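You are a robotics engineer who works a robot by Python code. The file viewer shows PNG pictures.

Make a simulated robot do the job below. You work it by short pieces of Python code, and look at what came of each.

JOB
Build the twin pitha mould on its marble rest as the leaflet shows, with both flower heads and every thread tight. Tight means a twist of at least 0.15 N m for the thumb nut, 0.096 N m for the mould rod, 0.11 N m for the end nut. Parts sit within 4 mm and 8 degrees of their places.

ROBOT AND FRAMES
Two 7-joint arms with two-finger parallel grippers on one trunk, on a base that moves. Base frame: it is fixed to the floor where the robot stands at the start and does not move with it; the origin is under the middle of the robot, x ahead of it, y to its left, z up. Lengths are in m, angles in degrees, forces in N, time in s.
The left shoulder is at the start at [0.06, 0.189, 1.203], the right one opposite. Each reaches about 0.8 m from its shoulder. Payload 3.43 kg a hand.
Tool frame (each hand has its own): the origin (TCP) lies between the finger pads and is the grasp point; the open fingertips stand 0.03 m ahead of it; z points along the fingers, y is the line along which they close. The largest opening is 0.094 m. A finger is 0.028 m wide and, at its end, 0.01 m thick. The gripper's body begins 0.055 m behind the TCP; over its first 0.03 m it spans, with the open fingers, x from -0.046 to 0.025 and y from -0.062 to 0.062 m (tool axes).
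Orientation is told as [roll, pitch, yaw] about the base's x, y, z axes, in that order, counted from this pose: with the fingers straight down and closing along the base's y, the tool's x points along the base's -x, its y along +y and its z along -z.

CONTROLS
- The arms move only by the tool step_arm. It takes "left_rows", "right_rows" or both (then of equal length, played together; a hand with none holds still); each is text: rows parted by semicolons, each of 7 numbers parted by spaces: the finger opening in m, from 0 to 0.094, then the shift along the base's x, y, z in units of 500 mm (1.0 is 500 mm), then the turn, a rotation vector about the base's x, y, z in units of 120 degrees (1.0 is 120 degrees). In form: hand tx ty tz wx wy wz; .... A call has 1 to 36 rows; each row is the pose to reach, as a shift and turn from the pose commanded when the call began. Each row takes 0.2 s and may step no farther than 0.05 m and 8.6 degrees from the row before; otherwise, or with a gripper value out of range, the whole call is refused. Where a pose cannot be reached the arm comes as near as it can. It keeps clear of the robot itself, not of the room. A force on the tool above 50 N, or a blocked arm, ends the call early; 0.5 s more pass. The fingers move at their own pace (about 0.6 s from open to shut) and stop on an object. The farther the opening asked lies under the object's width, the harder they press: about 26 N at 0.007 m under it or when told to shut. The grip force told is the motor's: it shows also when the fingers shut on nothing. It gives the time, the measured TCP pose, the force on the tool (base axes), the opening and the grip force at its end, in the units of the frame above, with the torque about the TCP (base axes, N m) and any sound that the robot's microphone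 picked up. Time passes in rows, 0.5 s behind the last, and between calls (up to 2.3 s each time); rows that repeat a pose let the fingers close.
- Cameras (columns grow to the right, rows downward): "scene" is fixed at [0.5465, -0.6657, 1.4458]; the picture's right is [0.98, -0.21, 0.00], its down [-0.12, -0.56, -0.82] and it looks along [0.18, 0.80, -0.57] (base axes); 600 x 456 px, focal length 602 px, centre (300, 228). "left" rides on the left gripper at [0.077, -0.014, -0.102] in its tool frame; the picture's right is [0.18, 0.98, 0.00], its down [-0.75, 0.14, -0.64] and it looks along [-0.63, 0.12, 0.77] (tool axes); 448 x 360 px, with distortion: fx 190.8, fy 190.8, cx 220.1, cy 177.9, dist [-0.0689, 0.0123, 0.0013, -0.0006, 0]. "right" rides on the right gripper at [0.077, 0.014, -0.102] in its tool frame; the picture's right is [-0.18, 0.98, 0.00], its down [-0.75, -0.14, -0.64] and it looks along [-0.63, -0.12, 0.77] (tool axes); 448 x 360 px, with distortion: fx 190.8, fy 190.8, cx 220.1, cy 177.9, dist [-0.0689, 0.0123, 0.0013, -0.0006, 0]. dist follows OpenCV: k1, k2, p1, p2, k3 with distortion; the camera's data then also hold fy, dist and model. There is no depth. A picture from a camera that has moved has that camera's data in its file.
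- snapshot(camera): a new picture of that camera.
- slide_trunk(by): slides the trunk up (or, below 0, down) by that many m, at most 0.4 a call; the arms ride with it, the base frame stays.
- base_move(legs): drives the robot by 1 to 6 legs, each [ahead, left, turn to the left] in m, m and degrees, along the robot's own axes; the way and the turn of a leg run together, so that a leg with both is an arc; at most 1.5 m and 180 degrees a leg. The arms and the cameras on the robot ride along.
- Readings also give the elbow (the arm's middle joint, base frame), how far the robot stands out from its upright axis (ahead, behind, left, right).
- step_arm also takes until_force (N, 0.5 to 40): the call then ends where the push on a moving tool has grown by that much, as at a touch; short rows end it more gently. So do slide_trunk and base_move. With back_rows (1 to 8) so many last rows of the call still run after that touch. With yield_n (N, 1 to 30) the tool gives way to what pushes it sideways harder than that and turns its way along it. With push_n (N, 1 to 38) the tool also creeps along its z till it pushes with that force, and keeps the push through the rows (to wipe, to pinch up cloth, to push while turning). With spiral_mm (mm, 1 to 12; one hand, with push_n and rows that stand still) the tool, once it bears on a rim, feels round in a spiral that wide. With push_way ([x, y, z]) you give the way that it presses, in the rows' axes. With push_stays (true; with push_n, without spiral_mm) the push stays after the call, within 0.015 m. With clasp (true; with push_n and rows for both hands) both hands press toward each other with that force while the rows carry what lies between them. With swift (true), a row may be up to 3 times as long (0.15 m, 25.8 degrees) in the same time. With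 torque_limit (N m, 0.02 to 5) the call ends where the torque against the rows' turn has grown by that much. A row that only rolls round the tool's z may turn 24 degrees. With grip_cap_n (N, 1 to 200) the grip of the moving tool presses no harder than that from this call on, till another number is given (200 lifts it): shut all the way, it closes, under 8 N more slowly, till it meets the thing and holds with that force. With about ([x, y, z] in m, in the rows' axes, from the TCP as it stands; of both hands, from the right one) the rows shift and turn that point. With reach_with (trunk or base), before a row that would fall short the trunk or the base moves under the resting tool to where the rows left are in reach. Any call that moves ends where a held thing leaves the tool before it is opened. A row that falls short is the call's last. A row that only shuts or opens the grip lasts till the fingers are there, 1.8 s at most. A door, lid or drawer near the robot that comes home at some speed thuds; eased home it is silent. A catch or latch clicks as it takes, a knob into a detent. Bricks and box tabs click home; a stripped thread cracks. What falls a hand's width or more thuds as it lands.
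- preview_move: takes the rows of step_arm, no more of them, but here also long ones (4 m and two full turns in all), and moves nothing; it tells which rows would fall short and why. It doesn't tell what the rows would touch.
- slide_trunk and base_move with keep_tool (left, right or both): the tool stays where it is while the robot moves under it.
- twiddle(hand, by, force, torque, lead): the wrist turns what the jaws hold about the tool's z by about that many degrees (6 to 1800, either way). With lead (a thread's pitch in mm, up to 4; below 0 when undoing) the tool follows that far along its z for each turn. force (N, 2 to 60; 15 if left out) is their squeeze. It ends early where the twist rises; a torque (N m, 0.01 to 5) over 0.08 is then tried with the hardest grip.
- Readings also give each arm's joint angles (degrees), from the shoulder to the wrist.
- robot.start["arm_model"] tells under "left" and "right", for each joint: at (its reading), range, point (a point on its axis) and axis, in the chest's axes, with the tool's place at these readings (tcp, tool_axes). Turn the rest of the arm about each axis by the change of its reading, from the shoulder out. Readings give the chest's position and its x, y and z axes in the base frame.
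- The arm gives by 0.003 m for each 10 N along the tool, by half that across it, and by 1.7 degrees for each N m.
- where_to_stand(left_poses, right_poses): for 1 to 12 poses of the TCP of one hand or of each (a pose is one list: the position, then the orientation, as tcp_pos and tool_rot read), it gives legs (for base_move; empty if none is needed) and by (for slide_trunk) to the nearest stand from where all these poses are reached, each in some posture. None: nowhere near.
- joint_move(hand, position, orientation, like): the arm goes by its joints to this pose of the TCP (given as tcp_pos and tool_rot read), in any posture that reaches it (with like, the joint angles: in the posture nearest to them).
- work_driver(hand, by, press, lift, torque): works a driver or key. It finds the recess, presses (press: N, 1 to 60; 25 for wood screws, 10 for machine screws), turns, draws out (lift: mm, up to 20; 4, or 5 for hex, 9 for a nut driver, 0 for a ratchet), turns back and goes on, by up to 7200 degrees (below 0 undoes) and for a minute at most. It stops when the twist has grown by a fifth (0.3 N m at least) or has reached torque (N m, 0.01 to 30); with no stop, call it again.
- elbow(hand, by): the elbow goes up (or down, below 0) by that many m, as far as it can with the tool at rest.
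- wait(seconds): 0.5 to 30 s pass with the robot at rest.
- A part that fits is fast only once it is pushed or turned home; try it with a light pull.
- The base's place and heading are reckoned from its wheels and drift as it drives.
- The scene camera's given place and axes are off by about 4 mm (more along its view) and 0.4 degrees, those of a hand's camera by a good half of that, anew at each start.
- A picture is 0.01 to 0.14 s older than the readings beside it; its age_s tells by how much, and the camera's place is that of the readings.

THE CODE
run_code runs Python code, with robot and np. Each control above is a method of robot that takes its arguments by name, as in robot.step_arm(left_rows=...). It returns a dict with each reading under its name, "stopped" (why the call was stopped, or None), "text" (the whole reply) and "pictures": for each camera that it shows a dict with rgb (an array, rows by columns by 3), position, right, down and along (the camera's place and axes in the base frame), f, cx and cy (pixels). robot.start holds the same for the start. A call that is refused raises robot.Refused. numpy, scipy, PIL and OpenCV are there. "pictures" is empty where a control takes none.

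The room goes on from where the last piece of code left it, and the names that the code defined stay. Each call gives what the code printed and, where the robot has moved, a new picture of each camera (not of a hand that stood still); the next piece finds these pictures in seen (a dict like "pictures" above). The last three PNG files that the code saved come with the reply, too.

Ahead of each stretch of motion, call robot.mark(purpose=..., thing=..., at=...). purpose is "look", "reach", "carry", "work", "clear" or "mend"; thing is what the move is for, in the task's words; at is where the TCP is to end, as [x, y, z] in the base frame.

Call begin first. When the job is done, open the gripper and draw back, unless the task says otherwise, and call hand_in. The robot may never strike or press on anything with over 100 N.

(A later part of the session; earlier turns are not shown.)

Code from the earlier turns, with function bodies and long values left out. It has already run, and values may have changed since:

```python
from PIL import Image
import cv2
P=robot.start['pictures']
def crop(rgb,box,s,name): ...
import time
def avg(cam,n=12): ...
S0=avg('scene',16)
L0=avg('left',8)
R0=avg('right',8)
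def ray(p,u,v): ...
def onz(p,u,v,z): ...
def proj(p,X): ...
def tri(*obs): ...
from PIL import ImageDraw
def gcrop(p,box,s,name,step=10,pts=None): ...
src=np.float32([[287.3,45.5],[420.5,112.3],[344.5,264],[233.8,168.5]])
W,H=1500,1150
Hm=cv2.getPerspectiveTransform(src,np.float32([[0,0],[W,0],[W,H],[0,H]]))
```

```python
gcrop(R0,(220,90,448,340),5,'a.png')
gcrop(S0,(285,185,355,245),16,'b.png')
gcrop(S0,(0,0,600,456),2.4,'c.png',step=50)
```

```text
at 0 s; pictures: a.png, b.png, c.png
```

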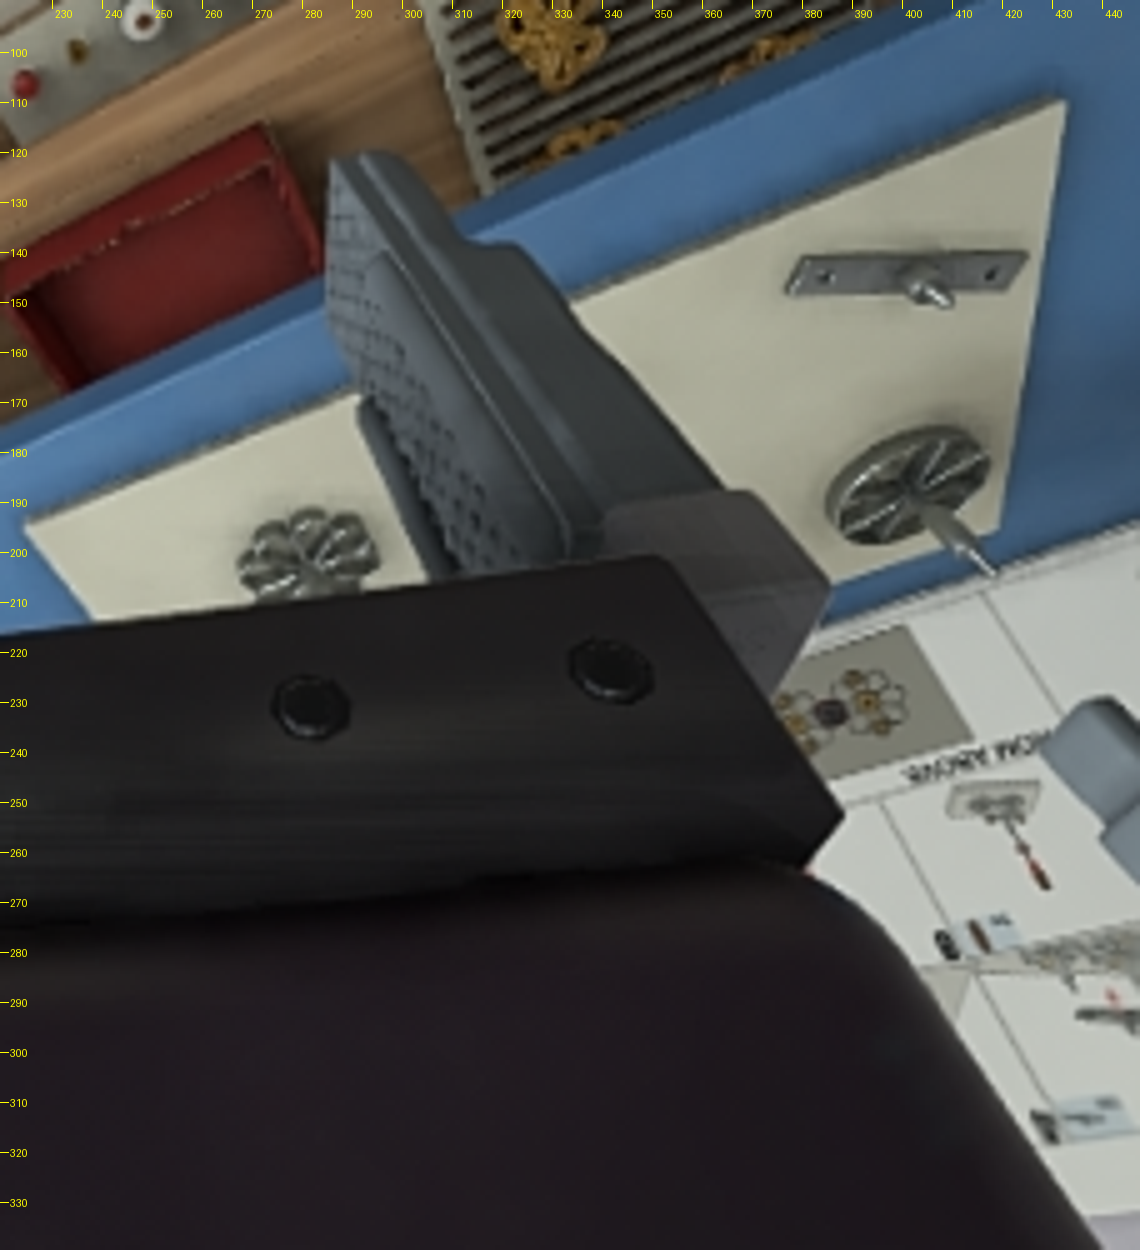

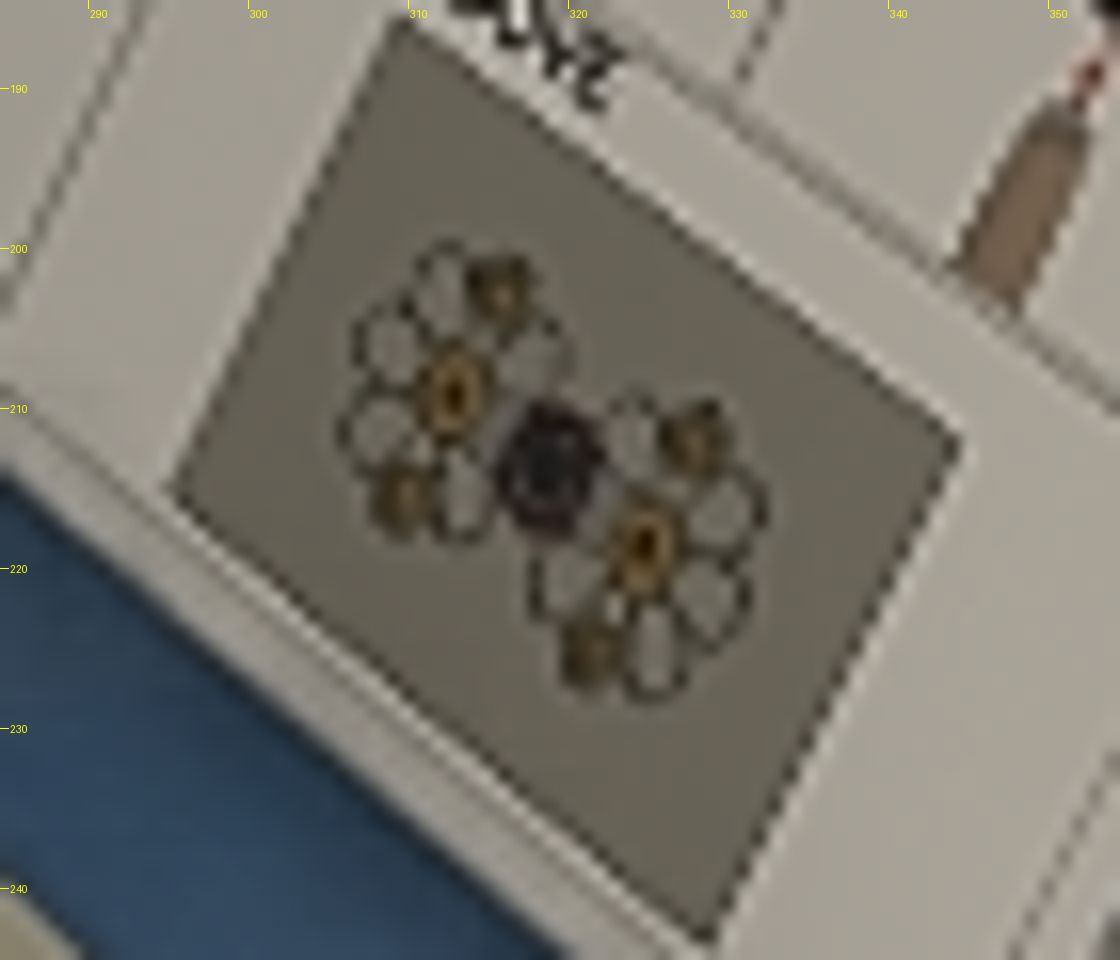

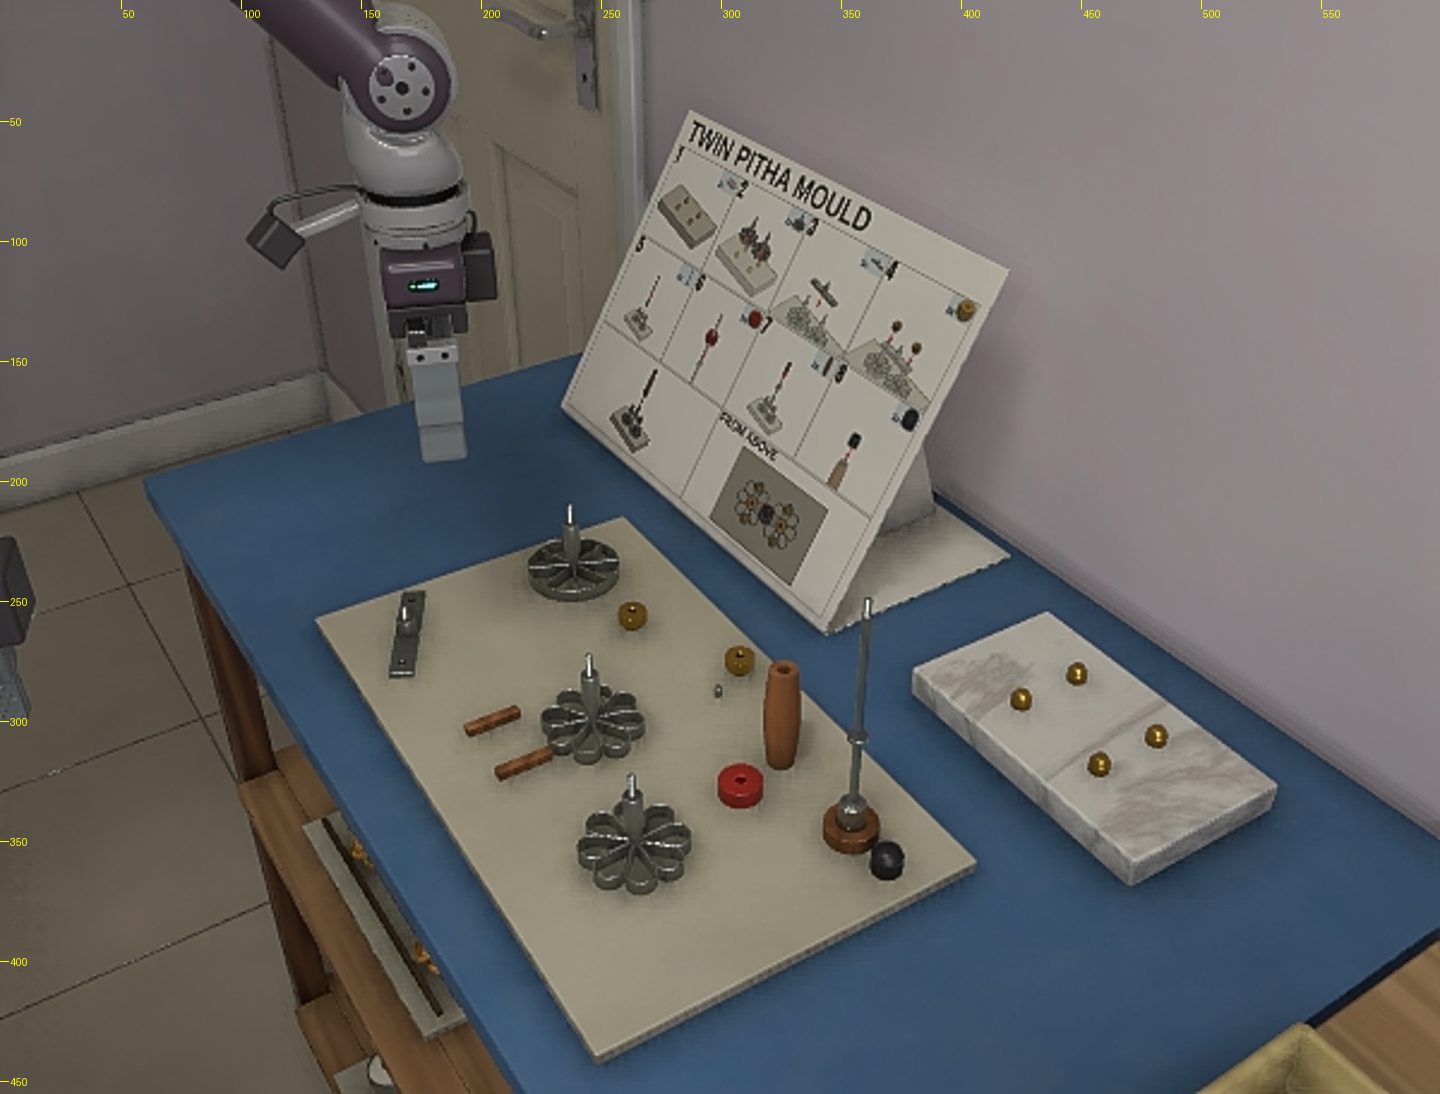

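```python
obs={
'hA':dict(S=(262.6,322.7),L=(50.9,131.2)),
'hB':dict(S=(244.9,272.7),L=(128.5,136.9)),
'wheel':dict(S=(237.0,210.2),L=(243.5,160.9),R=(418.1,204.1)),
'n1':dict(S=(262.9,253.5),L=(199.5,154.6)),
'n2':dict(S=(307.9,272.1),L=(163.4,176.4)),
'red':dict(S=(308.1,324.6),L=(100.9,156.4)),
'rodtip':dict(S=(361.4,249.4),L=(22.6,249.2)),
'rodcol':dict(S=(356.9,306.4),L=(63.2,199.2)),
'yh1':dict(S=(166.9,275.2),L=(204.5,50.4),R=(384.7,144.9)),
'yh2':dict(S=(171.0,249.6),L=(253.1,68.9),R=(418.1,144.3)),
'ytip':dict(S=(167.9,252.7),L=(228.9,60.6),R=(409.1,149.9)),
'm1':dict(S=(130.5,257.7),L=(267.6,8.4),R=(432.7,109.5)),
'm2':dict(S=(259.1,214.5),L=(269.2,168.5),R=(419.3,195.1)),
'm3':dict(S=(248.3,439.1),R=(224.3,193.9)),
}
C=dict(S=S0,L=L0,R=R0)
np.set_printoptions(precision=4,suppress=True,linewidth=150)
for k,o in obs.items():
    print(k,*tri(*[(C[c],u+.5,v+.5) for c,(u,v) in o.items()]))
zt=0.80
for z in (0.83,0.85,0.87):
  print(z)
  for nm,(u,v) in dict(p1=(425,291),p2=(448.3,280.6),p3=(457.5,318),p4=(481.5,306.5),c1=(379.5,278),c2=(436,254),c3=(532,326.5),c4=(471.5,358)).items():
    print(nm,onz(S0,u+.5,v+.5,z))
```

```text
hA [ 0.6306 -0.0305  0.8368] [0.0, 0.0]
hB [0.6209 0.0868 0.8381] [0.7, 0.7]
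wheel [0.6311 0.2631 0.8419] [2.3, 2.1, 1.5]
n1 [0.6658 0.1939 0.7896] [1.2, 1.2]
n2 [0.7337 0.127  0.7875] [1.3, 1.3]
red [0.7064 0.0046 0.7843] [0.3, 0.3]
rodtip [ 0.7668 -0.045   0.9556] [2.2, 2.2]
rodcol [ 0.7662 -0.0453  0.8536] [1.6, 1.6]
yh1 [0.497  0.1785 0.7811] [2.3, 2.0, 1.7]
yh2 [0.5068 0.2507 0.7828] [1.8, 1.8, 1.1]
ytip [0.5013 0.2133 0.8038] [1.0, 0.9, 0.9]
m1 [0.4342 0.2509 0.7756] [2.9, 3.1, 0.8]
m2 [0.6818 0.3382 0.7777] [1.7, 2.0, 1.1]
m3 [ 0.5841 -0.1769  0.7734] [2.3, 2.3]
0.83
p1 [ 0.8907 -0.0075  0.83  ]
p2 [0.9366 0.0083 0.83  ]
p3 [ 0.9144 -0.075   0.83  ]
p4 [ 0.9605 -0.0594  0.83  ]
c1 [0.8315 0.0379 0.83  ]
c2 [0.9452 0.0783 0.83  ]
c3 [ 1.0126 -0.1147  0.83  ]
c4 [ 0.8996 -0.1527  0.83  ]
0.85
p1 [ 0.8795 -0.0289  0.85  ]
p2 [ 0.924  -0.0136  0.85  ]
p3 [ 0.9025 -0.0942  0.85  ]
p4 [ 0.9471 -0.0791  0.85  ]
c1 [0.8222 0.0151 0.85  ]
c2 [0.9323 0.0541 0.85  ]
c3 [ 0.9975 -0.1326  0.85  ]
c4 [ 0.8881 -0.1694  0.85  ]
0.87
p1 [ 0.8683 -0.0503  0.87  ]
p2 [ 0.9113 -0.0354  0.87  ]
p3 [ 0.8905 -0.1134  0.87  ]
p4 [ 0.9336 -0.0988  0.87  ]
c1 [ 0.813  -0.0078  0.87  ]
c2 [0.9193 0.0299 0.87  ]
c3 [ 0.9823 -0.1505  0.87  ]
c4 [ 0.8766 -0.1861  0.87  ]
at 0 s; pictures: none, as the robot has not moved
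```

```python
for nm,(u,v) in dict(tl=(60,200),tf=(219,455),tr1=(600,388),tr2=(546,426),tb1=(600,350),tb2=(392,208),l1=(344.5,264),l2=(233.8,168.5),l3=(421,231),m4=(406.5,358),c4b=(470.5,368.5),c1b=(379.5,288)).items():
    print(nm,onz(S0,u+.5,v+.5,0.770))
for z in (0.79,0.795):
  print(z)
  for nm,(u,v) in dict(p1=(425,291),p2=(448.3,280.6),p3=(457.5,318),p4=(481.5,306.5),c1=(379.5,278),c2=(436,254),c3=(532,326.5),c4=(471.5,358)).items():
    print(nm,onz(S0,u+.5,v+.5,z))
r=robot.where_to_stand(right_poses=[[0.95,-0.03,0.83,0,0,19],[0.94,0.04,0.83,0,0,19],[0.95,0.0,1.08,0,0,19]])
print(r['text'])
r=robot.where_to_stand(right_poses=[[0.95,-0.03,0.83,0,0,19],[0.94,0.04,0.83,0,0,19],[0.95,0.0,1.08,0,0,19],[0.63,-0.03,0.82,0,0,0],[0.77,-0.045,0.9,0,0,0]])
print(r['text'])
r=robot.where_to_stand(left_poses=[[0.95,-0.03,0.83,0,0,19],[0.94,0.04,0.83,0,0,19],[0.95,0.0,1.08,0,0,19]])
print(r['text'])
gcrop(R0,(0,0,448,360),3,'a.png',step=20)
```

```text
tl [0.2824 0.497  0.77  ]
tf [ 0.5458 -0.1876  0.77  ]
tr1 [ 1.0875 -0.1948  0.77  ]
tr2 [ 0.9774 -0.2368  0.77  ]
tb1 [ 1.1327 -0.1294  0.77  ]
tb2 [0.9573 0.3178 0.77  ]
l1 [0.81  0.158 0.77 ]
l2 [0.6583 0.5545 0.77  ]
l3 [0.9848 0.2267 0.77  ]
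m4 [ 0.8386 -0.0819  0.77  ]
c4b [ 0.9234 -0.1217  0.77  ]
c1b [0.8506 0.0807 0.77  ]
0.79
p1 [0.913  0.0352 0.79  ]
p2 [0.962  0.0521 0.79  ]
p3 [ 0.9383 -0.0366  0.79  ]
p4 [ 0.9874 -0.02    0.79  ]
c1 [0.85   0.0836 0.79  ]
c2 [0.9711 0.1266 0.79  ]
c3 [ 1.0429 -0.0789  0.79  ]
c4 [ 0.9225 -0.1194  0.79  ]
0.795
p1 [0.9102 0.0299 0.795 ]
p2 [0.9588 0.0466 0.795 ]
p3 [ 0.9353 -0.0414  0.795 ]
p4 [ 0.984  -0.0249  0.795 ]
c1 [0.8477 0.0779 0.795 ]
c2 [0.9679 0.1205 0.795 ]
c3 [ 1.0391 -0.0834  0.795 ]
c4 [ 0.9197 -0.1236  0.795 ]
legs: None
by: None
legs: None
by: None
legs: None
by: None
at 0 s; pictures: scene, a.png
```

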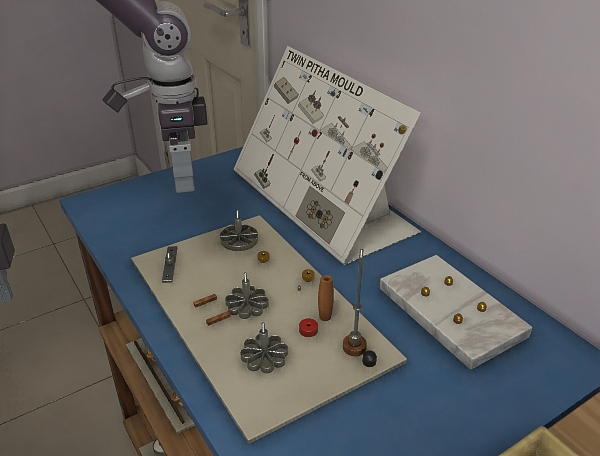

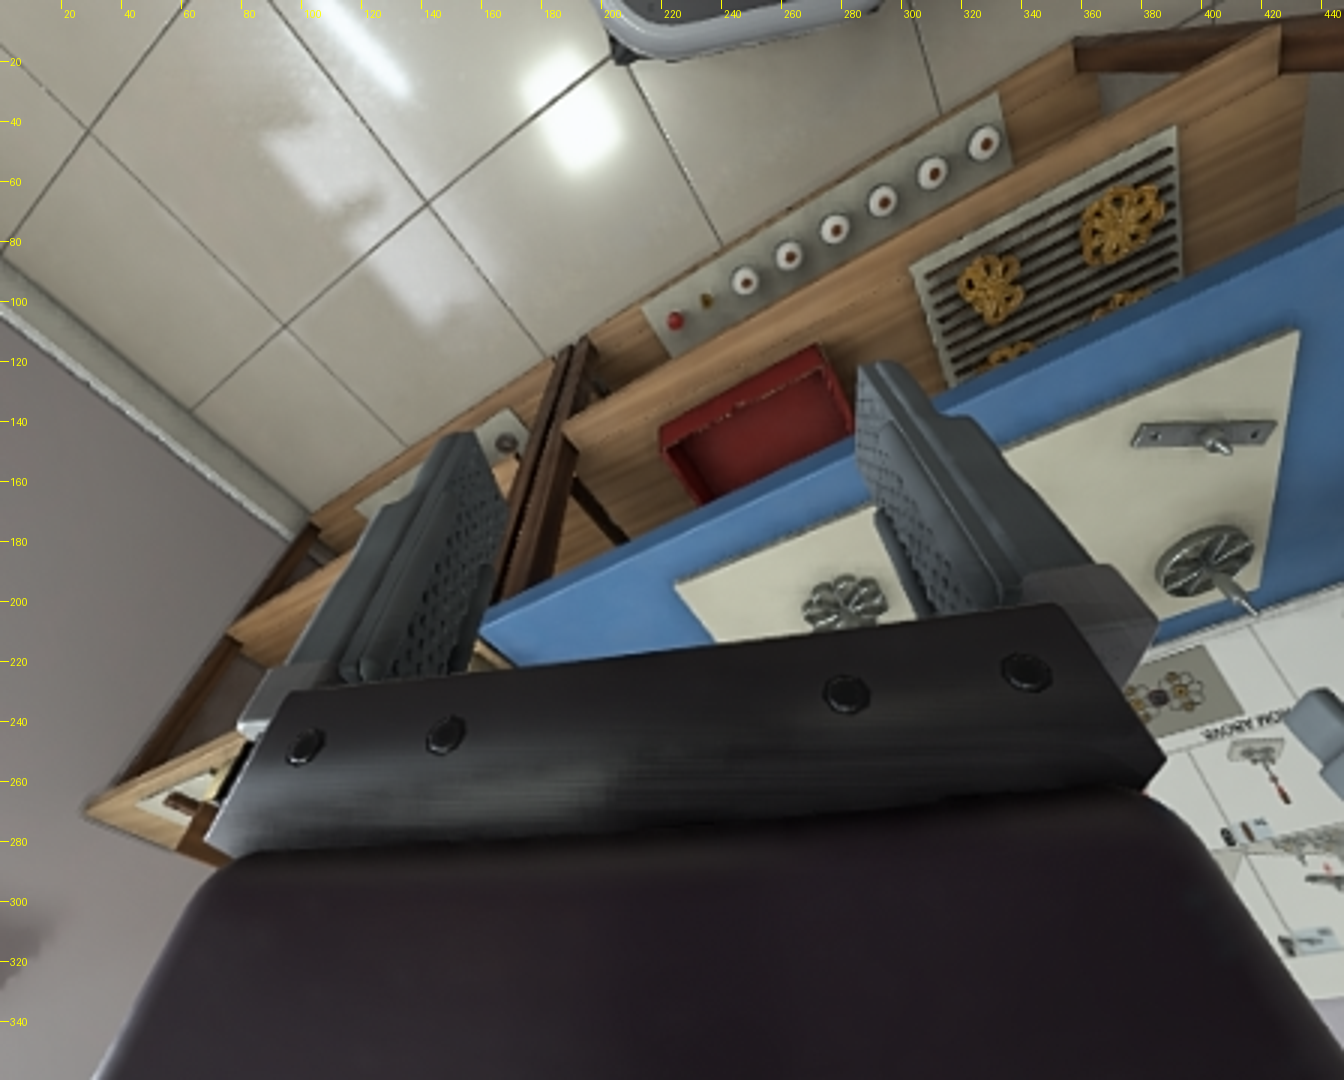

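```python
n=np.array([0.933,0.359])
for hand in ('right','left'):
  for p in ([0.96,-0.033,0.83,0,0,19],[0.934,0.038,0.83,0,0,19],[0.947,0.003,1.05,0,0,19],[0.92,0.0,0.83,0,0,19],[0.90,-0.01,0.83,0,0,19],[0.86,-0.03,0.83,0,0,19],[0.767,-0.045,0.9,0,0,19],[0.947,0.003,0.83,0,-15,19],[0.947,0.003,0.83,0,-30,19]):
    t0=time.time()
    r=robot.where_to_stand(**{hand+'_poses':[p]})
    print(hand,p,r['text'].replace('\n',' | '),round(time.time()-t0,1))
for z in (0.0,0.1,0.2,0.3):
    print(z,onz(R0,205,18,z),onz(R0,225,19,z),onz(R0,285,5,z),onz(R0,197,3,z))
```

```text
right [0.96, -0.033, 0.83, 0, 0, 19] legs: None | by: None 0.6
right [0.934, 0.038, 0.83, 0, 0, 19] legs: None | by: None 0.6
right [0.947, 0.003, 1.05, 0, 0, 19] legs: None | by: None 0.4
right [0.92, 0.0, 0.83, 0, 0, 19] legs: None | by: None 0.5
right [0.9, -0.01, 0.83, 0, 0, 19] legs: [[0.225, -0.225, 0.0], [0.0, 0.0, 90.0]] | by: -0.1 0.5
right [0.86, -0.03, 0.83, 0, 0, 19] legs: [[0.225, -0.225, 0.0], [0.0, 0.0, 90.0]] | by: -0.1 0.5
right [0.767, -0.045, 0.9, 0, 0, 19] legs: [[0.15, 0.075, 0.0], [0.0, 0.0, 30.0]] | by: -0.1 0.6
right [0.947, 0.003, 0.83, 0, -15, 19] legs: [[0.225, -0.225, 0.0], [0.0, 0.0, 90.0]] | by: -0.1 0.5
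right [0.947, 0.003, 0.83, 0, -30, 19] legs: [[0.225, -0.225, 0.0], [0.0, 0.0, 90.0]] | by: -0.1 0.5
left [0.96, -0.033, 0.83, 0, 0, 19] legs: [[0.3, -0.3, 0.0], [0.0, 0.0, -60.0]] | by: -0.1 0.6
left [0.934, 0.038, 0.83, 0, 0, 19] legs: [[0.225, -0.075, 0.0], [0.0, 0.0, -60.0]] | by: -0.1 0.6
left [0.947, 0.003, 1.05, 0, 0, 19] legs: [[0.225, -0.075, 0.0], [0.0, 0.0, -60.0]] | by: 0.1 0.6
left [0.92, 0.0, 0.83, 0, 0, 19] legs: [[0.225, -0.075, 0.0], [0.0, 0.0, -60.0]] | by: -0.1 0.5
left [0.9, -0.01, 0.83, 0, 0, 19] legs: [[0.225, -0.075, 0.0], [0.0, 0.0, -60.0]] | by: -0.1 0.6
left [0.86, -0.03, 0.83, 0, 0, 19] legs: [[0.225, -0.075, 0.0], [0.0, 0.0, -60.0]] | by: 0.0 0.7
left [0.767, -0.045, 0.9, 0, 0, 19] legs: [[0.225, -0.225, 0.0]] | by: -0.1 0.5
left [0.947, 0.003, 0.83, 0, -15, 19] legs: [[0.225, -0.075, 0.0], [0.0, 0.0, -60.0]] | by: -0.2 0.6
left [0.947, 0.003, 0.83, 0, -30, 19] legs: [[0.225, -0.075, 0.0], [0.0, 0.0, -60.0]] | by: 0.0 0.5
0.0 [ 0.2056 -0.1898  0.    ] [ 0.2266 -0.1     0.    ] [0.2219 0.1742 0.    ] [ 0.1453 -0.2122  0.    ]
0.1 [ 0.2093 -0.1841  0.1   ] [ 0.2284 -0.1024  0.1   ] [0.2241 0.1472 0.1   ] [ 0.1543 -0.2044  0.1   ]
0.2 [ 0.2129 -0.1784  0.2   ] [ 0.2301 -0.1047  0.2   ] [0.2262 0.1203 0.2   ] [ 0.1634 -0.1967  0.2   ]
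0.3 [ 0.2165 -0.1727  0.3   ] [ 0.2318 -0.1071  0.3   ] [0.2284 0.0933 0.3   ] [ 0.1724 -0.189   0.3   ]
at 0 s; pictures: scene
```

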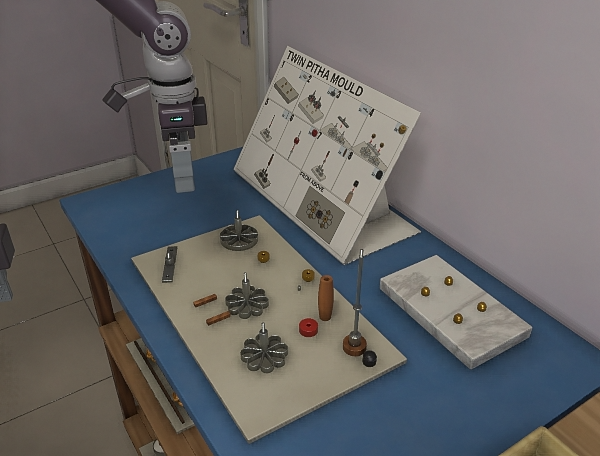

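```python
from scipy.spatial.transform import Rotation as Rot
AM=robot.start['arm_model']['right']
def fk(q,m=AM):
    T=np.eye(4); pts=[]
    for i in range(7):
        a=np.array(m['axis'][i]);a/=np.linalg.norm(a);p=np.array(m['point'][i])
        pts.append(T[:3,:3]@p+T[:3,3])
        R=Rot.from_rotvec(a*np.radians(q[i]-m['at'][i])).as_matrix()
        M=np.eye(4);M[:3,:3]=R;M[:3,3]=p-R@p;T=T@M
    return T[:3,:3]@np.array(m['tcp'])+T[:3,3], T[:3,:3]@np.array(m['tool_axes']).T, pts
import itertools
res=[]
for a in np.arange(-16,154,4):
  for b in np.arange(-24,94,6):
    for c in np.arange(4,146,4):
        d=180-a-b-c
        if -113<=d<=53: res.append((a,b,c,d))
res=np.array(res)
p0,_,pt=fk([0,0,0,0,0,0,0]); pt=np.array(pt); print(pt,p0)
def rot2(v,ang):
    ang=np.radians(ang); return np.stack([v[0]*np.cos(ang)+v[2]*np.sin(ang),-v[0]*np.sin(ang)+v[2]*np.cos(ang)],1)
cs=np.cumsum(res,1)
X=rot2(pt[2]-pt[1],cs[:,0])+rot2(pt[3]-pt[2],cs[:,1])+rot2(pt[5]-pt[3],cs[:,2])+rot2(p0-pt[5],cs[:,3])
for r in np.arange(0.14,0.58,0.02):
    m=abs(X[:,0]-r)<0.004
    if m.any(): print(round(r,2),X[m,1].min().round(3),X[m,1].max().round(3))
nn=np.array([0.933,0.359,0]);tt=np.array([-0.359,0.933,0])
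for nm,o in dict(up=((S0,100,329),(R0,426,9)),lo=((S0,124,420),(R0,357.5,14))).items():
    Xx,e=tri(*o);print(nm,Xx,e,Xx@nn,Xx@tt)
for z in (0.15,0.2,0.45,0.5):
    print(z,[round(float(onz(R0,u,v,z)@nn),3) for u,v in ((357.5,14),(198,112),(105,174),(426,9),(187,143))])
for u,v in ((184,119),(192,115)):print('leg',onz(R0,u,v,0)@nn,onz(R0,u,v,0)@tt)
print(onz(R0,160,210,0.77)@nn,onz(R0,160,210,0.77)@tt)
gcrop(R0,(180,0,320,40),9,'a.png')
```

```text
[[ 0.058  -0.1891 -0.0995]
 [ 0.0578 -0.1891  0.0005]
 [ 0.0576 -0.1891  0.1592]
 [ 0.0919 -0.1892  0.3181]
 [ 0.0571 -0.1892  0.4046]
 [ 0.0568 -0.1893  0.5885]
 [ 0.0567 -0.1892  0.6585]] [ 0.0564 -0.1893  0.7935]
0.14 -0.775 -0.185
0.16 -0.77 -0.144
0.18 -0.765 -0.029
0.2 -0.761 -0.026
0.22 -0.756 -0.081
0.24 -0.746 -0.03
0.26 -0.739 -0.023
0.28 -0.731 -0.026
0.3 -0.718 -0.03
0.32 -0.706 -0.042
0.34 -0.693 -0.049
0.36 -0.678 -0.057
0.38 -0.664 -0.066
0.4 -0.647 -0.078
0.42 -0.626 -0.09
0.44 -0.607 -0.098
0.46 -0.585 -0.113
0.48 -0.558 -0.138
0.5 -0.527 -0.164
0.52 -0.494 -0.194
0.54 -0.446 -0.245
0.56 -0.355 -0.333
up [0.3015 0.4641 0.4237] [0.1, 0.1] 0.44789530101429637 0.3248016501254103
lo [0.3019 0.4641 0.082 ] [0.7, 0.7] 0.4482970024450023 0.32458228819821894
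0.15 [0.43, 0.434, 0.44, 0.552, 0.549]
0.2 [0.417, 0.421, 0.426, 0.533, 0.53]
0.45 [0.354, 0.356, 0.36, 0.438, 0.435]
0.5 [0.341, 0.343, 0.347, 0.419, 0.416]
leg 0.46315992157306063 -0.6387476597419046
leg 0.46891646223335764 -0.5821462788310582
0.43999300779218464 -0.5601797972099276
at 0 s; pictures: a.png
```

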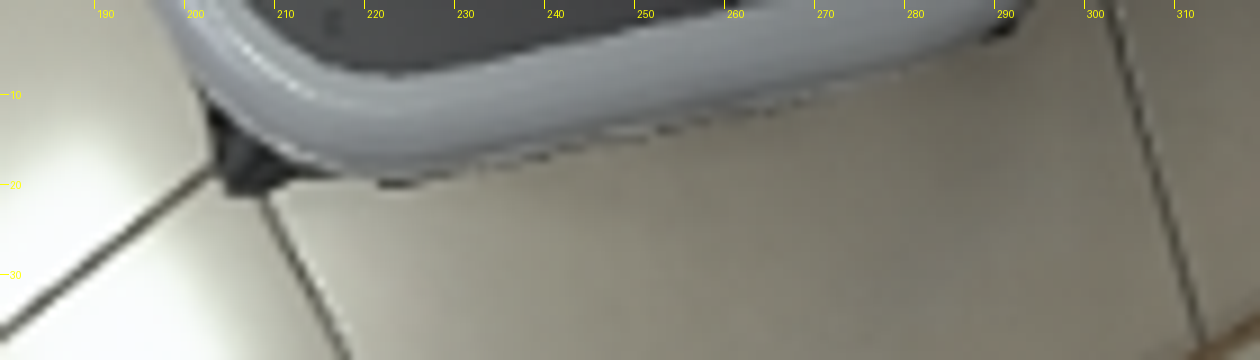

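```python
D=0.19*nn[:2]-0.41*tt[:2]-np.array([0.0006,0.0008]); th=np.radians(111.1)
V=np.array([[np.sin(th),-(1-np.cos(th))],[1-np.cos(th),np.sin(th)]])/th
v=np.linalg.solve(V,D); print(D,v)
robot.mark(purpose='reach',thing='flower head',at=[0.34,0.03,1.013])
r=robot.base_move(legs=[[float(v[0]),float(v[1]),111.1]])
print(r['text']); last=r
```

```text
[ 0.3239 -0.3151] [-0.0901 -0.5236]
t: 5.4
left_tcp_pos: [-0.1136, 0.0852, 0.9862]
left_tool_rot: [-0.1, 0.0, 117.2]
left_force: [0.4, 0.3, 0.9]
left_ft_torque: [0.02, 0.01, 0.02]
left_gripper_width: 0.0941
left_grasp_force: 0.0
left_joint angles: [2.3, 50.7, 4.3, 81.9, 0.0, 43.1, -2.4]
left_elbow: [-0.0105, -0.0984, 1.3637]
right_tcp_pos: [0.2985, 0.0462, 1.0128]
right_tool_rot: [0.1, 0.1, 117.3]
right_force: [0.7, 0.3, 0.3]
right_ft_torque: [0.0, -0.03, -0.03]
right_gripper_width: 0.0939
right_grasp_force: 0.0
right_joint angles: [-10.7, 10.4, 25.9, 126.5, 0.0, 17.2, 10.7]
right_elbow: [0.3711, -0.045, 1.4648]
trunk travel left (down, up): [-0.775, 0.215]
robot x, y, heading: [0.3252, -0.2997, 117.4]
stands out: [0.59, 0.265, 0.271, 0.265]
chest position: [0.3195, -0.3029, 1.2033]
chest axes: [[-0.4567, 0.8896, -0.0016], [-0.8896, -0.4567, -0.0003], [-0.001, 0.0013, 1.0]]
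cut short: leg 1
at 5 s; pictures: scene, right, left
```

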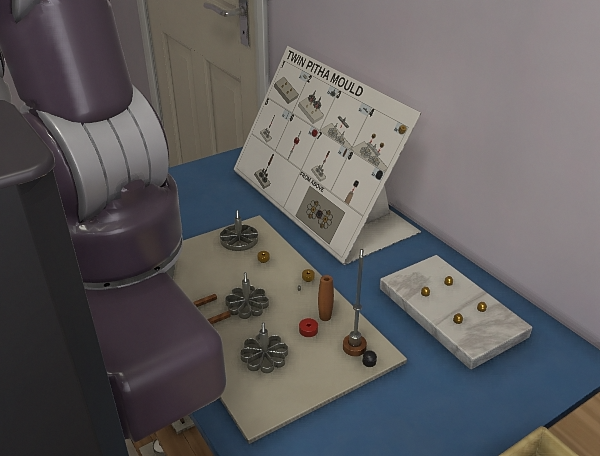

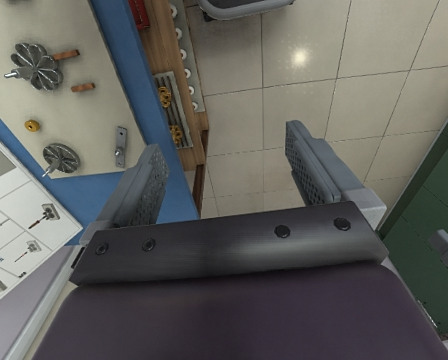

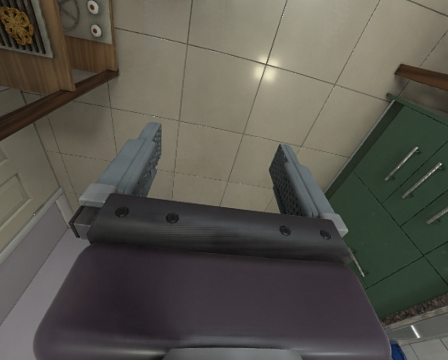

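```python
print({k:v for k,v in r.items() if k not in('pictures','text')})
S1=avg('scene',8);R1=avg('right',8)
d=np.abs(S1['rgb'].astype(int)-S0['rgb'].astype(int)).sum(2)
Image.fromarray(np.clip(d*3,0,255).astype(np.uint8)).resize((1200,912)).save('a.png')
print({a:b for a,b in S1.items() if a!='rgb'})
pts={k:tri(*[(C[c],u+.5,v+.5) for c,(u,v) in o.items()])[0] for k,o in obs.items()}
pp=proj(R1,np.array(list(pts.values())))-.5
gcrop(R1,(0,0,320,220),4.5,'b.png',pts=pp)
for u,v in ((205,18),(225,19),(198,3),(290,3)):
    for z in (0,0.1): X=onz(R1,u,v,z);print(u,v,z,X@nn,X@tt)
for u,v in ((205,110),(185,10),(205,160)):
    X=onz(R1,u,v,0.082);print(u,v,X@nn,X@tt)
```

```text
{'stopped': None, 't': 5.4, 'left_tcp_pos': [-0.1136, 0.0852, 0.9862], 'left_tool_rot': [-0.1, 0.0, 117.2], 'left_force': [0.4, 0.3, 0.9], 'left_ft_torque': [0.02, 0.01, 0.02], 'left_gripper_width': 0.0941, 'left_grasp_force': 0.0, 'left_joint angles': [2.3, 50.7, 4.3, 81.9, 0.0, 43.1, -2.4], 'left_elbow': [-0.0105, -0.0984, 1.3637], 'right_tcp_pos': [0.2985, 0.0462, 1.0128], 'right_tool_rot': [0.1, 0.1, 117.3], 'right_force': [0.7, 0.3, 0.3], 'right_ft_torque': [0.0, -0.03, -0.03], 'right_gripper_width': 0.0939, 'right_grasp_force': 0.0, 'right_joint angles': [-10.7, 10.4, 25.9, 126.5, 0.0, 17.2, 10.7], 'right_elbow': [0.3711, -0.045, 1.4648], 'trunk travel left (down, up)': [-0.775, 0.215], 'robot x, y, heading': [0.3252, -0.2997, 117.4], 'stands out': [0.59, 0.265, 0.271, 0.265], 'chest position': [0.3195, -0.3029, 1.2033], 'chest axes': [[-0.4567, 0.8896, -0.0016], [-0.8896, -0.4567, -0.0003], [-0.001, 0.0013, 1.0]], 'cut short': 'leg 1'}
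{'position': array([ 0.5465, -0.6657,  1.4458]), 'right': array([ 0.977 , -0.2133,  0.    ]), 'down': array([-0.1213, -0.5556, -0.8226]), 'along': array([ 0.1755,  0.8036, -0.5687]), 'f': 602.1, 'cx': 300.0, 'cy': 228.0, 'age_s': 0.03, 'std': np.float32(0.69079196)}
205 18 0 0.3572327751685187 -0.18067247899419683
205 18 0.1 0.35119619356194126 -0.17740357444640847
225 19 0 0.2656669263070131 -0.16942409264910088
225 19 0.1 0.2678447386056573 -0.16716428349425197
198 3 0 0.3815103388525612 -0.2379085893469781
198 3 0.1 0.3732958112798904 -0.22950501983527283
290 3 0 -0.02847593600093992 -0.20956943320742616
290 3 0.1 8.950187480606538e-05 -0.2037081760792817
205 110 0.40309537753659075 0.2245631811019617
185 10 0.43245928537990463 -0.21285796584556188
205 160 0.44570220065156013 0.5539942971603049
at 5 s; pictures: a.png, b.png
```

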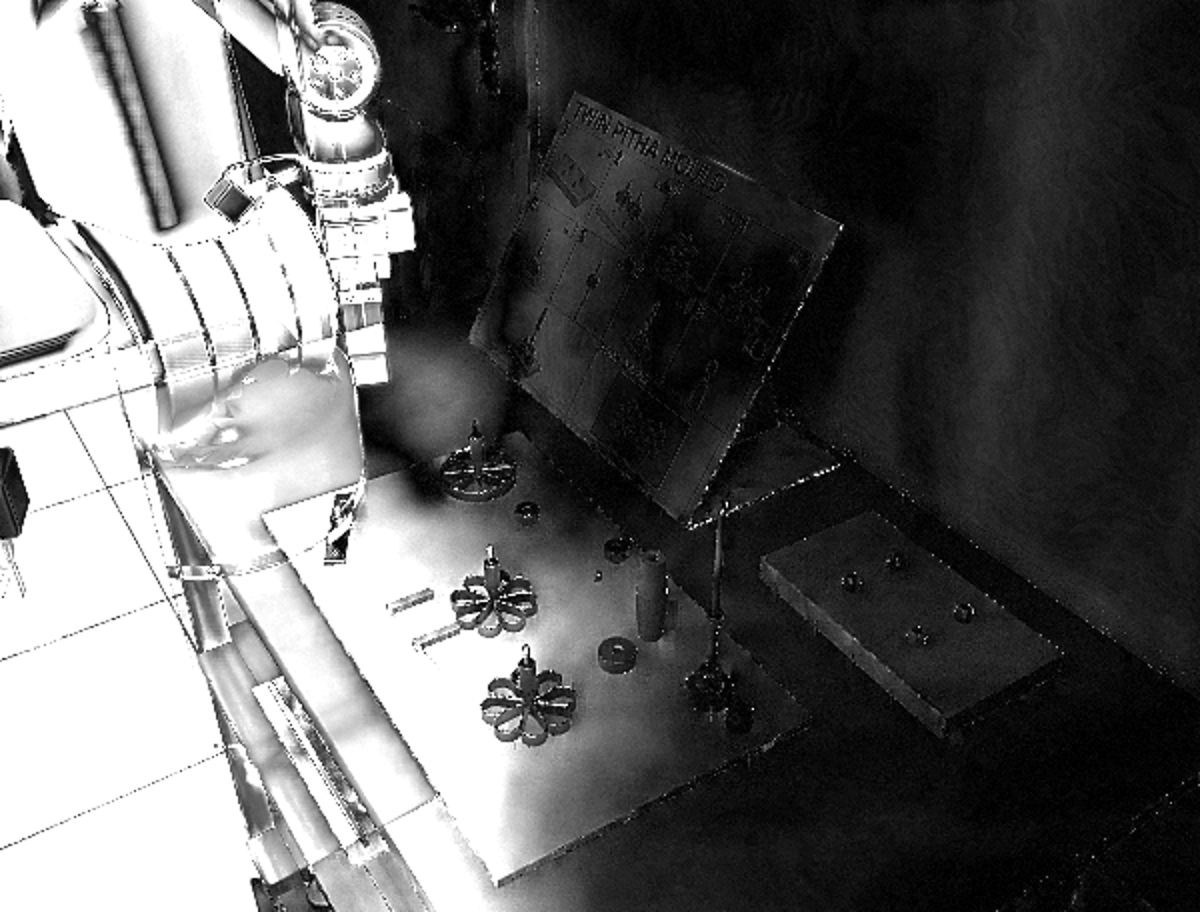

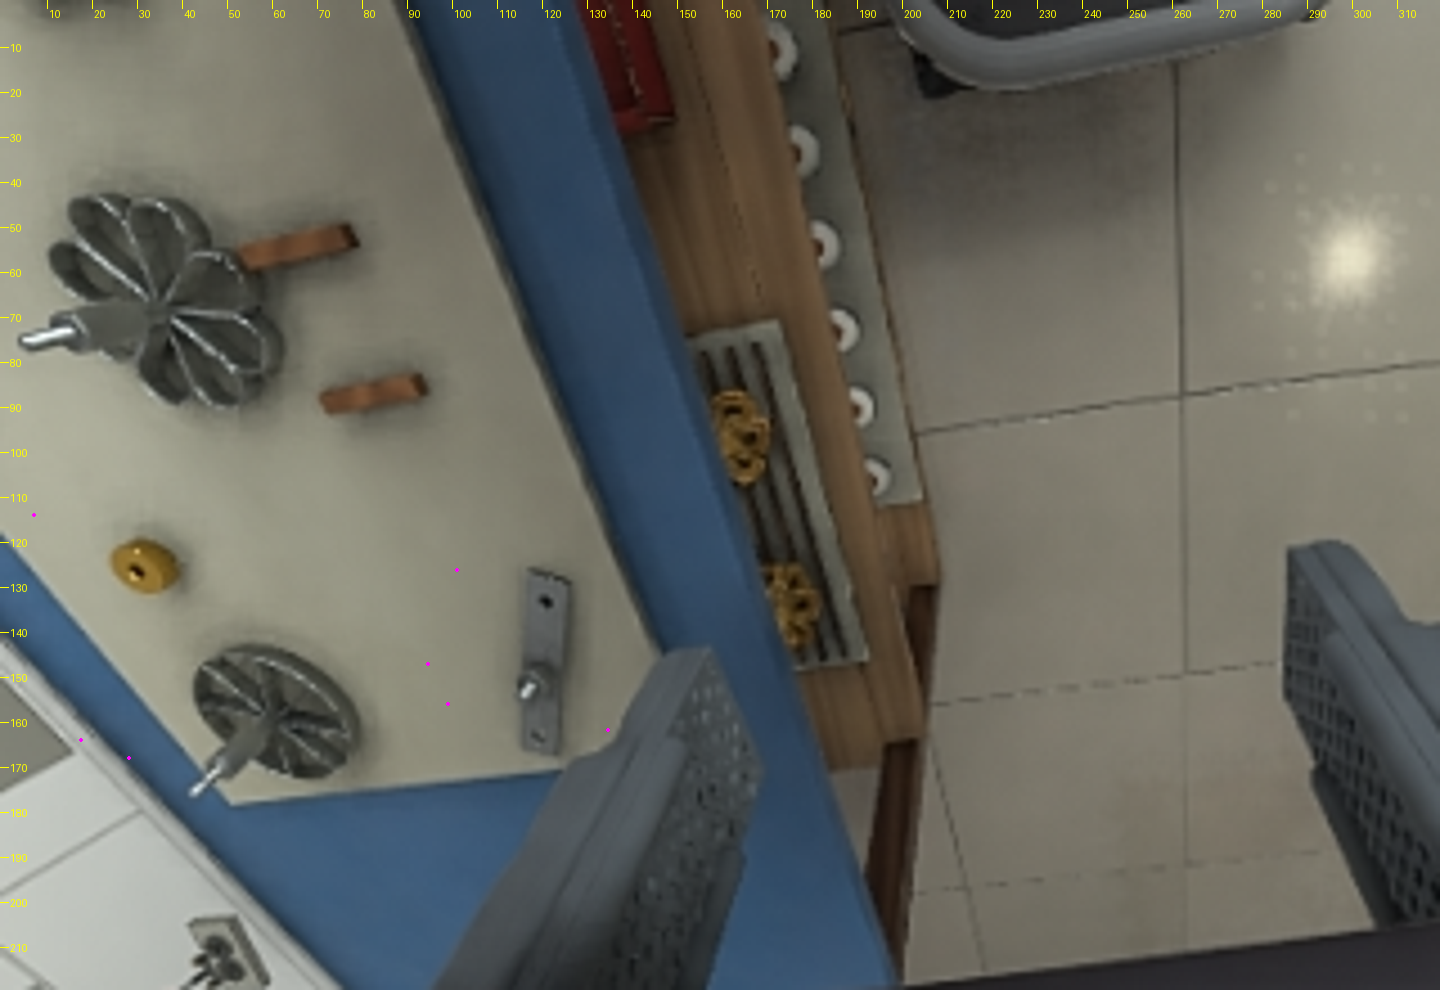

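```python
from scipy.optimize import least_squares
# views: name -> (pic, camera kind, old frame?)
VW={'S':(S0,'scene',True),'L':(L0,'left',True),'R':(R0,'right',True),'R1':(R1,'right',False)}
for k,uv in dict(hB=(4.4,75.3),n1=(29.9,126.4),wheel=(42.6,175.7),yh1=(120.8,133.1),yh2=(119.3,163.1),ytip=(116.4,153.3),m2=(50.8,178.2)).items(): obs[k]['R1']=uv
CAL=dict(scene=np.zeros(6),left=np.zeros(6),right=np.zeros(6),drift=np.zeros(3))
PIV=np.array([0.32,-0.30,0])
def old2new(X,dr=None):
    dr=CAL['drift'] if dr is None else dr
    return Rot.from_euler('z',dr[2]).apply(np.array(X)-PIV)+PIV+np.array([dr[0],dr[1],0])
def corr(p,kind='right',old=False,cal=None):
    cal=cal or CAL
    c=cal[kind]; A=np.stack([p['right'],p['down'],p['along']],1)
    U,_,Vt=np.linalg.svd(A);A=U@Vt
    pos=np.array(p['position'])+A@c[:3]; A=A@Rot.from_rotvec(c[3:]).as_matrix()
    if old:
        pos=old2new(pos,cal['drift']);A=Rot.from_euler('z',cal['drift'][2]).as_matrix()@A
    q=dict(p);q.update(position=pos,right=A[:,0],down=A[:,1],along=A[:,2]);return q
PT={}
extra=[]   # functions (P,cal)->residual list
def BA(verbose=True):
    global CAL
    names=[k for k in obs if len(obs[k])>=2]
    for k in names:
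        if k not in PT: PT[k]=tri(*[(corr(*VW[c]),u+.5,v+.5) for c,(u,v) in obs[k].items() ])[0]
    def unpack(x):
        cal=dict(scene=x[0:6],left=x[6:12],right=x[12:18],drift=x[18:21]); return cal,{k:x[21+3*i:24+3*i] for i,k in enumerate(names)}
    def f(x,det=False):
        cal,Pn=unpack(x); out=[];D={}
        cams={c:corr(*VW[c],cal=cal) for c in VW}
        for k in names:
            for c,(u,v) in obs[k].items():
                e=proj(cams[c],Pn[k])[0]-np.array([u+.5,v+.5]); out+=list(e/0.4); D[(k,c)]=e
        out+=list(cal['scene'][:3]/0.004)+list(cal['scene'][3:]/np.radians(0.4))
        for h in('left','right'): out+=list(cal[h][:3]/0.002)+list(cal[h][3:]/np.radians(0.3))
        for g in extra: out+=list(g(Pn,cal))
        return D if det else np.array(out)
    x0=np.concatenate([CAL['scene'],CAL['left'],CAL['right'],CAL['drift']]+[PT[k] for k in names])
    s=least_squares(f,x0,loss='soft_l1',f_scale=2,x_scale=0.001)
    cal,Pn=unpack(s.x);CAL={k:v.copy() for k,v in cal.items()};PT.update({k:v.copy() for k,v in Pn.items()})
    cov=np.linalg.pinv(s.jac.T@s.jac);sd=np.sqrt(np.diag(cov))
    if verbose:
        for i,k in enumerate(('scene','left','right')): print(k,(CAL[k][:3]*1000).round(1),np.degrees(CAL[k][3:]).round(2),'sd',(sd[6*i:6*i+3]*1000).round(1))
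        print('drift',CAL['drift'][:2],np.degrees(CAL['drift'][2]))
        D=f(s.x,True)
        for i,k in enumerate(names): print(k,PT[k],'sd',(sd[21+3*i:24+3*i]*1000).round(1),{c:round(float(np.linalg.norm(D[(k,c)])),1) for c in obs[k]})
BA()
Sc=corr(S0,'scene',True)
for nm,(u,v) in dict(p1=(425,291),p2=(448.3,280.6),p3=(457.5,318),p4=(481.5,306.5)).items():
    X=onz(Sc,u+.5,v+.5,0.797);print(nm,X)
ch=np.array(r['chest position']);ax=np.array(r['chest axes']);SH=ch+ax@np.array([0.0578,-0.1891,0]);print('shoulder',SH)
for (u,v) in ((436.6,285.8),(469.5,312.2)):
    X=onz(Sc,u+.5,v+.5,0.797);print(X,np.linalg.norm((X-SH)[:2]))
```

```text
scene [-0.4  2.8 -1.3] [-0.06  0.22 -0.01] sd [3.3 3.2 3.6]
left [ 0.2  2.5 -5.6] [-0.02  0.    0.09] sd [1.8 2.  2.9]
right [ 0.7 -2.   4.8] [-0.09  0.21 -0.12] sd [1.7 1.9 2.8]
drift [-0.0045 -0.0058] 4.283774567589198
hA [ 0.6075 -0.0193  0.8363] sd [3.  2.9 3.1] {'S': 0.1, 'L': 0.1}
hB [0.5899 0.0988 0.8361] sd [2.9 2.8 3. ] {'S': 0.0, 'L': 0.4, 'R1': 0.2}
wheel [0.5875 0.2826 0.8365] sd [2.9 3.3 3.3] {'S': 0.4, 'L': 0.4, 'R': 0.3, 'R1': 0.5}
n1 [0.6276 0.2126 0.7847] sd [3.  3.2 3.4] {'S': 0.2, 'L': 0.1, 'R1': 0.2}
n2 [0.7003 0.1489 0.7848] sd [3.2 3.2 3.4] {'S': 0.0, 'L': 0.1}
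red [0.6811 0.0225 0.7829] sd [3.2 3.1 3.4] {'S': 0.2, 'L': 0.2}
rodtip [ 0.7447 -0.0236  0.9572] sd [3.5 3.3 2.8] {'S': 0.0, 'L': 0.0}
rodcol [ 0.7444 -0.0235  0.854 ] sd [3.5 3.3 3.1] {'S': 0.1, 'L': 0.1}
yh1 [0.4572 0.185  0.7763] sd [2.4 2.9 3.4] {'S': 0.3, 'L': 0.2, 'R': 0.2, 'R1': 0.1}
yh2 [0.4621 0.2603 0.7764] sd [2.5 3.2 3.6] {'S': 0.4, 'L': 0.1, 'R': 0.2, 'R1': 0.4}
ytip [0.4587 0.2207 0.7982] sd [2.4 3.  3.4] {'S': 0.7, 'L': 0.2, 'R': 0.4, 'R1': 0.7}
m1 [0.3885 0.2542 0.7698] sd [2.3 3.2 3.6] {'S': 0.4, 'L': 0.1, 'R': 0.2}
m2 [0.6337 0.3636 0.7705] sd [3.3 3.9 3.8] {'S': 0.1, 'L': 0.1, 'R': 0.4, 'R1': 0.4}
m3 [ 0.5729 -0.1618  0.7671] sd [3.3 2.9 3.5] {'S': 0.2, 'R': 0.5}
p1 [0.8803 0.0585 0.797 ]
p2 [0.9273 0.0787 0.797 ]
p3 [ 0.9104 -0.0102  0.797 ]
p4 [0.9575 0.0097 0.797 ]
shoulder [ 0.1249 -0.268   1.203 ]
[0.9035 0.0685 0.797 ] 0.848178944661842
[ 0.9337 -0.0003  0.797 ] 0.851979730004087
at 5 s; pictures: none, as the robot has not moved
```

```python
SH=ch+ax.T@np.array([0.0578,-0.1891,0]);print('shoulder',SH)
def top(p,c,z,half=0.05,px=500,name=None):
    # plan view: picture up = +x, picture left = +y
    g=(np.arange(px)+.5)/px*2*half-half
    Xg=c[0]-g[:,None]+0*g[None,:]; Yg=c[1]-g[None,:]+0*g[:,None]
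    uv=proj(p,np.stack([Xg.ravel(),Yg.ravel(),np.full(Xg.size,z)],1))-.5
    im=cv2.remap(p['rgb'],uv[:,0].reshape(px,px).astype(np.float32),uv[:,1].reshape(px,px).astype(np.float32),cv2.INTER_CUBIC)
    return im
def xy2px(X,c,half,px): return ((c[1]-X[1]+half)/(2*half)*px,(c[0]-X[0]+half)/(2*half)*px)
def px2xy(u,v,c,half,px): return np.array([c[0]+half-v/px*2*half,c[1]+half-u/px*2*half])
def spokes(im,c,half,a0,r=0.036,n=8):
    I=Image.fromarray(im);d=ImageDraw.Draw(I);px=im.shape[0]
    for i in range(n):
        a=np.radians(a0+360/n*i)
        for rr in np.arange(0.006,r,0.004):
            x,y=xy2px((c[0]+rr*np.cos(a),c[1]+rr*np.sin(a)),c,half,px); d.ellipse([x-1,y-1,x+1,y+1],fill=(255,0,255))
    return np.array(I)
Lc=corr(L0,'left',True);R1c=corr(R1)
row1=np.hstack([top(Sc,PT['hA'],0.782),top(Lc,PT['hA'],0.782),top(corr(R0,'right',True),PT['hA'],0.782)])
row2=np.hstack([top(Sc,PT['hB'],0.782),top(Lc,PT['hB'],0.782),top(R1c,PT['hB'],0.782)])
Image.fromarray(np.vstack([row1,row2])).save('a.png')
Image.fromarray(top(Sc,(0.78,0.08),0.772,0.3,1200)).save('b.png')
# finger corners under the given and the fitted hand-camera pose
R00=np.diag([-1.,1,-1])
def Rtool(e): return Rot.from_euler('xyz',e,degrees=True).as_matrix()@R00
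def pose(r,h='right'): return np.array(r[h+'_tcp_pos']),Rtool(r[h+'_tool_rot'])
p_,R_=pose(last)
F=np.array([[sx*0.014,sy*0.047,0.03] for sy in(-1,1) for sx in(-1,1)])@R_.T+p_
print(proj(R1,F)-.5,proj(R1c,F)-.5)
gcrop(R1,(120,105,330,225),7,'c.png',pts=proj(R1c,F)-.5)
```

```text
shoulder [ 0.4613 -0.1651  1.2033]
[[171.7603 171.1216]
 [159.7199 143.776 ]
 [280.5453 154.4135]
 [280.8045 122.894 ]] [[168.8646 172.8549]
 [156.2015 144.8114]
 [280.9209 156.0209]
 [281.4201 123.6186]]
at 5 s; pictures: a.png, b.png, c.png
```

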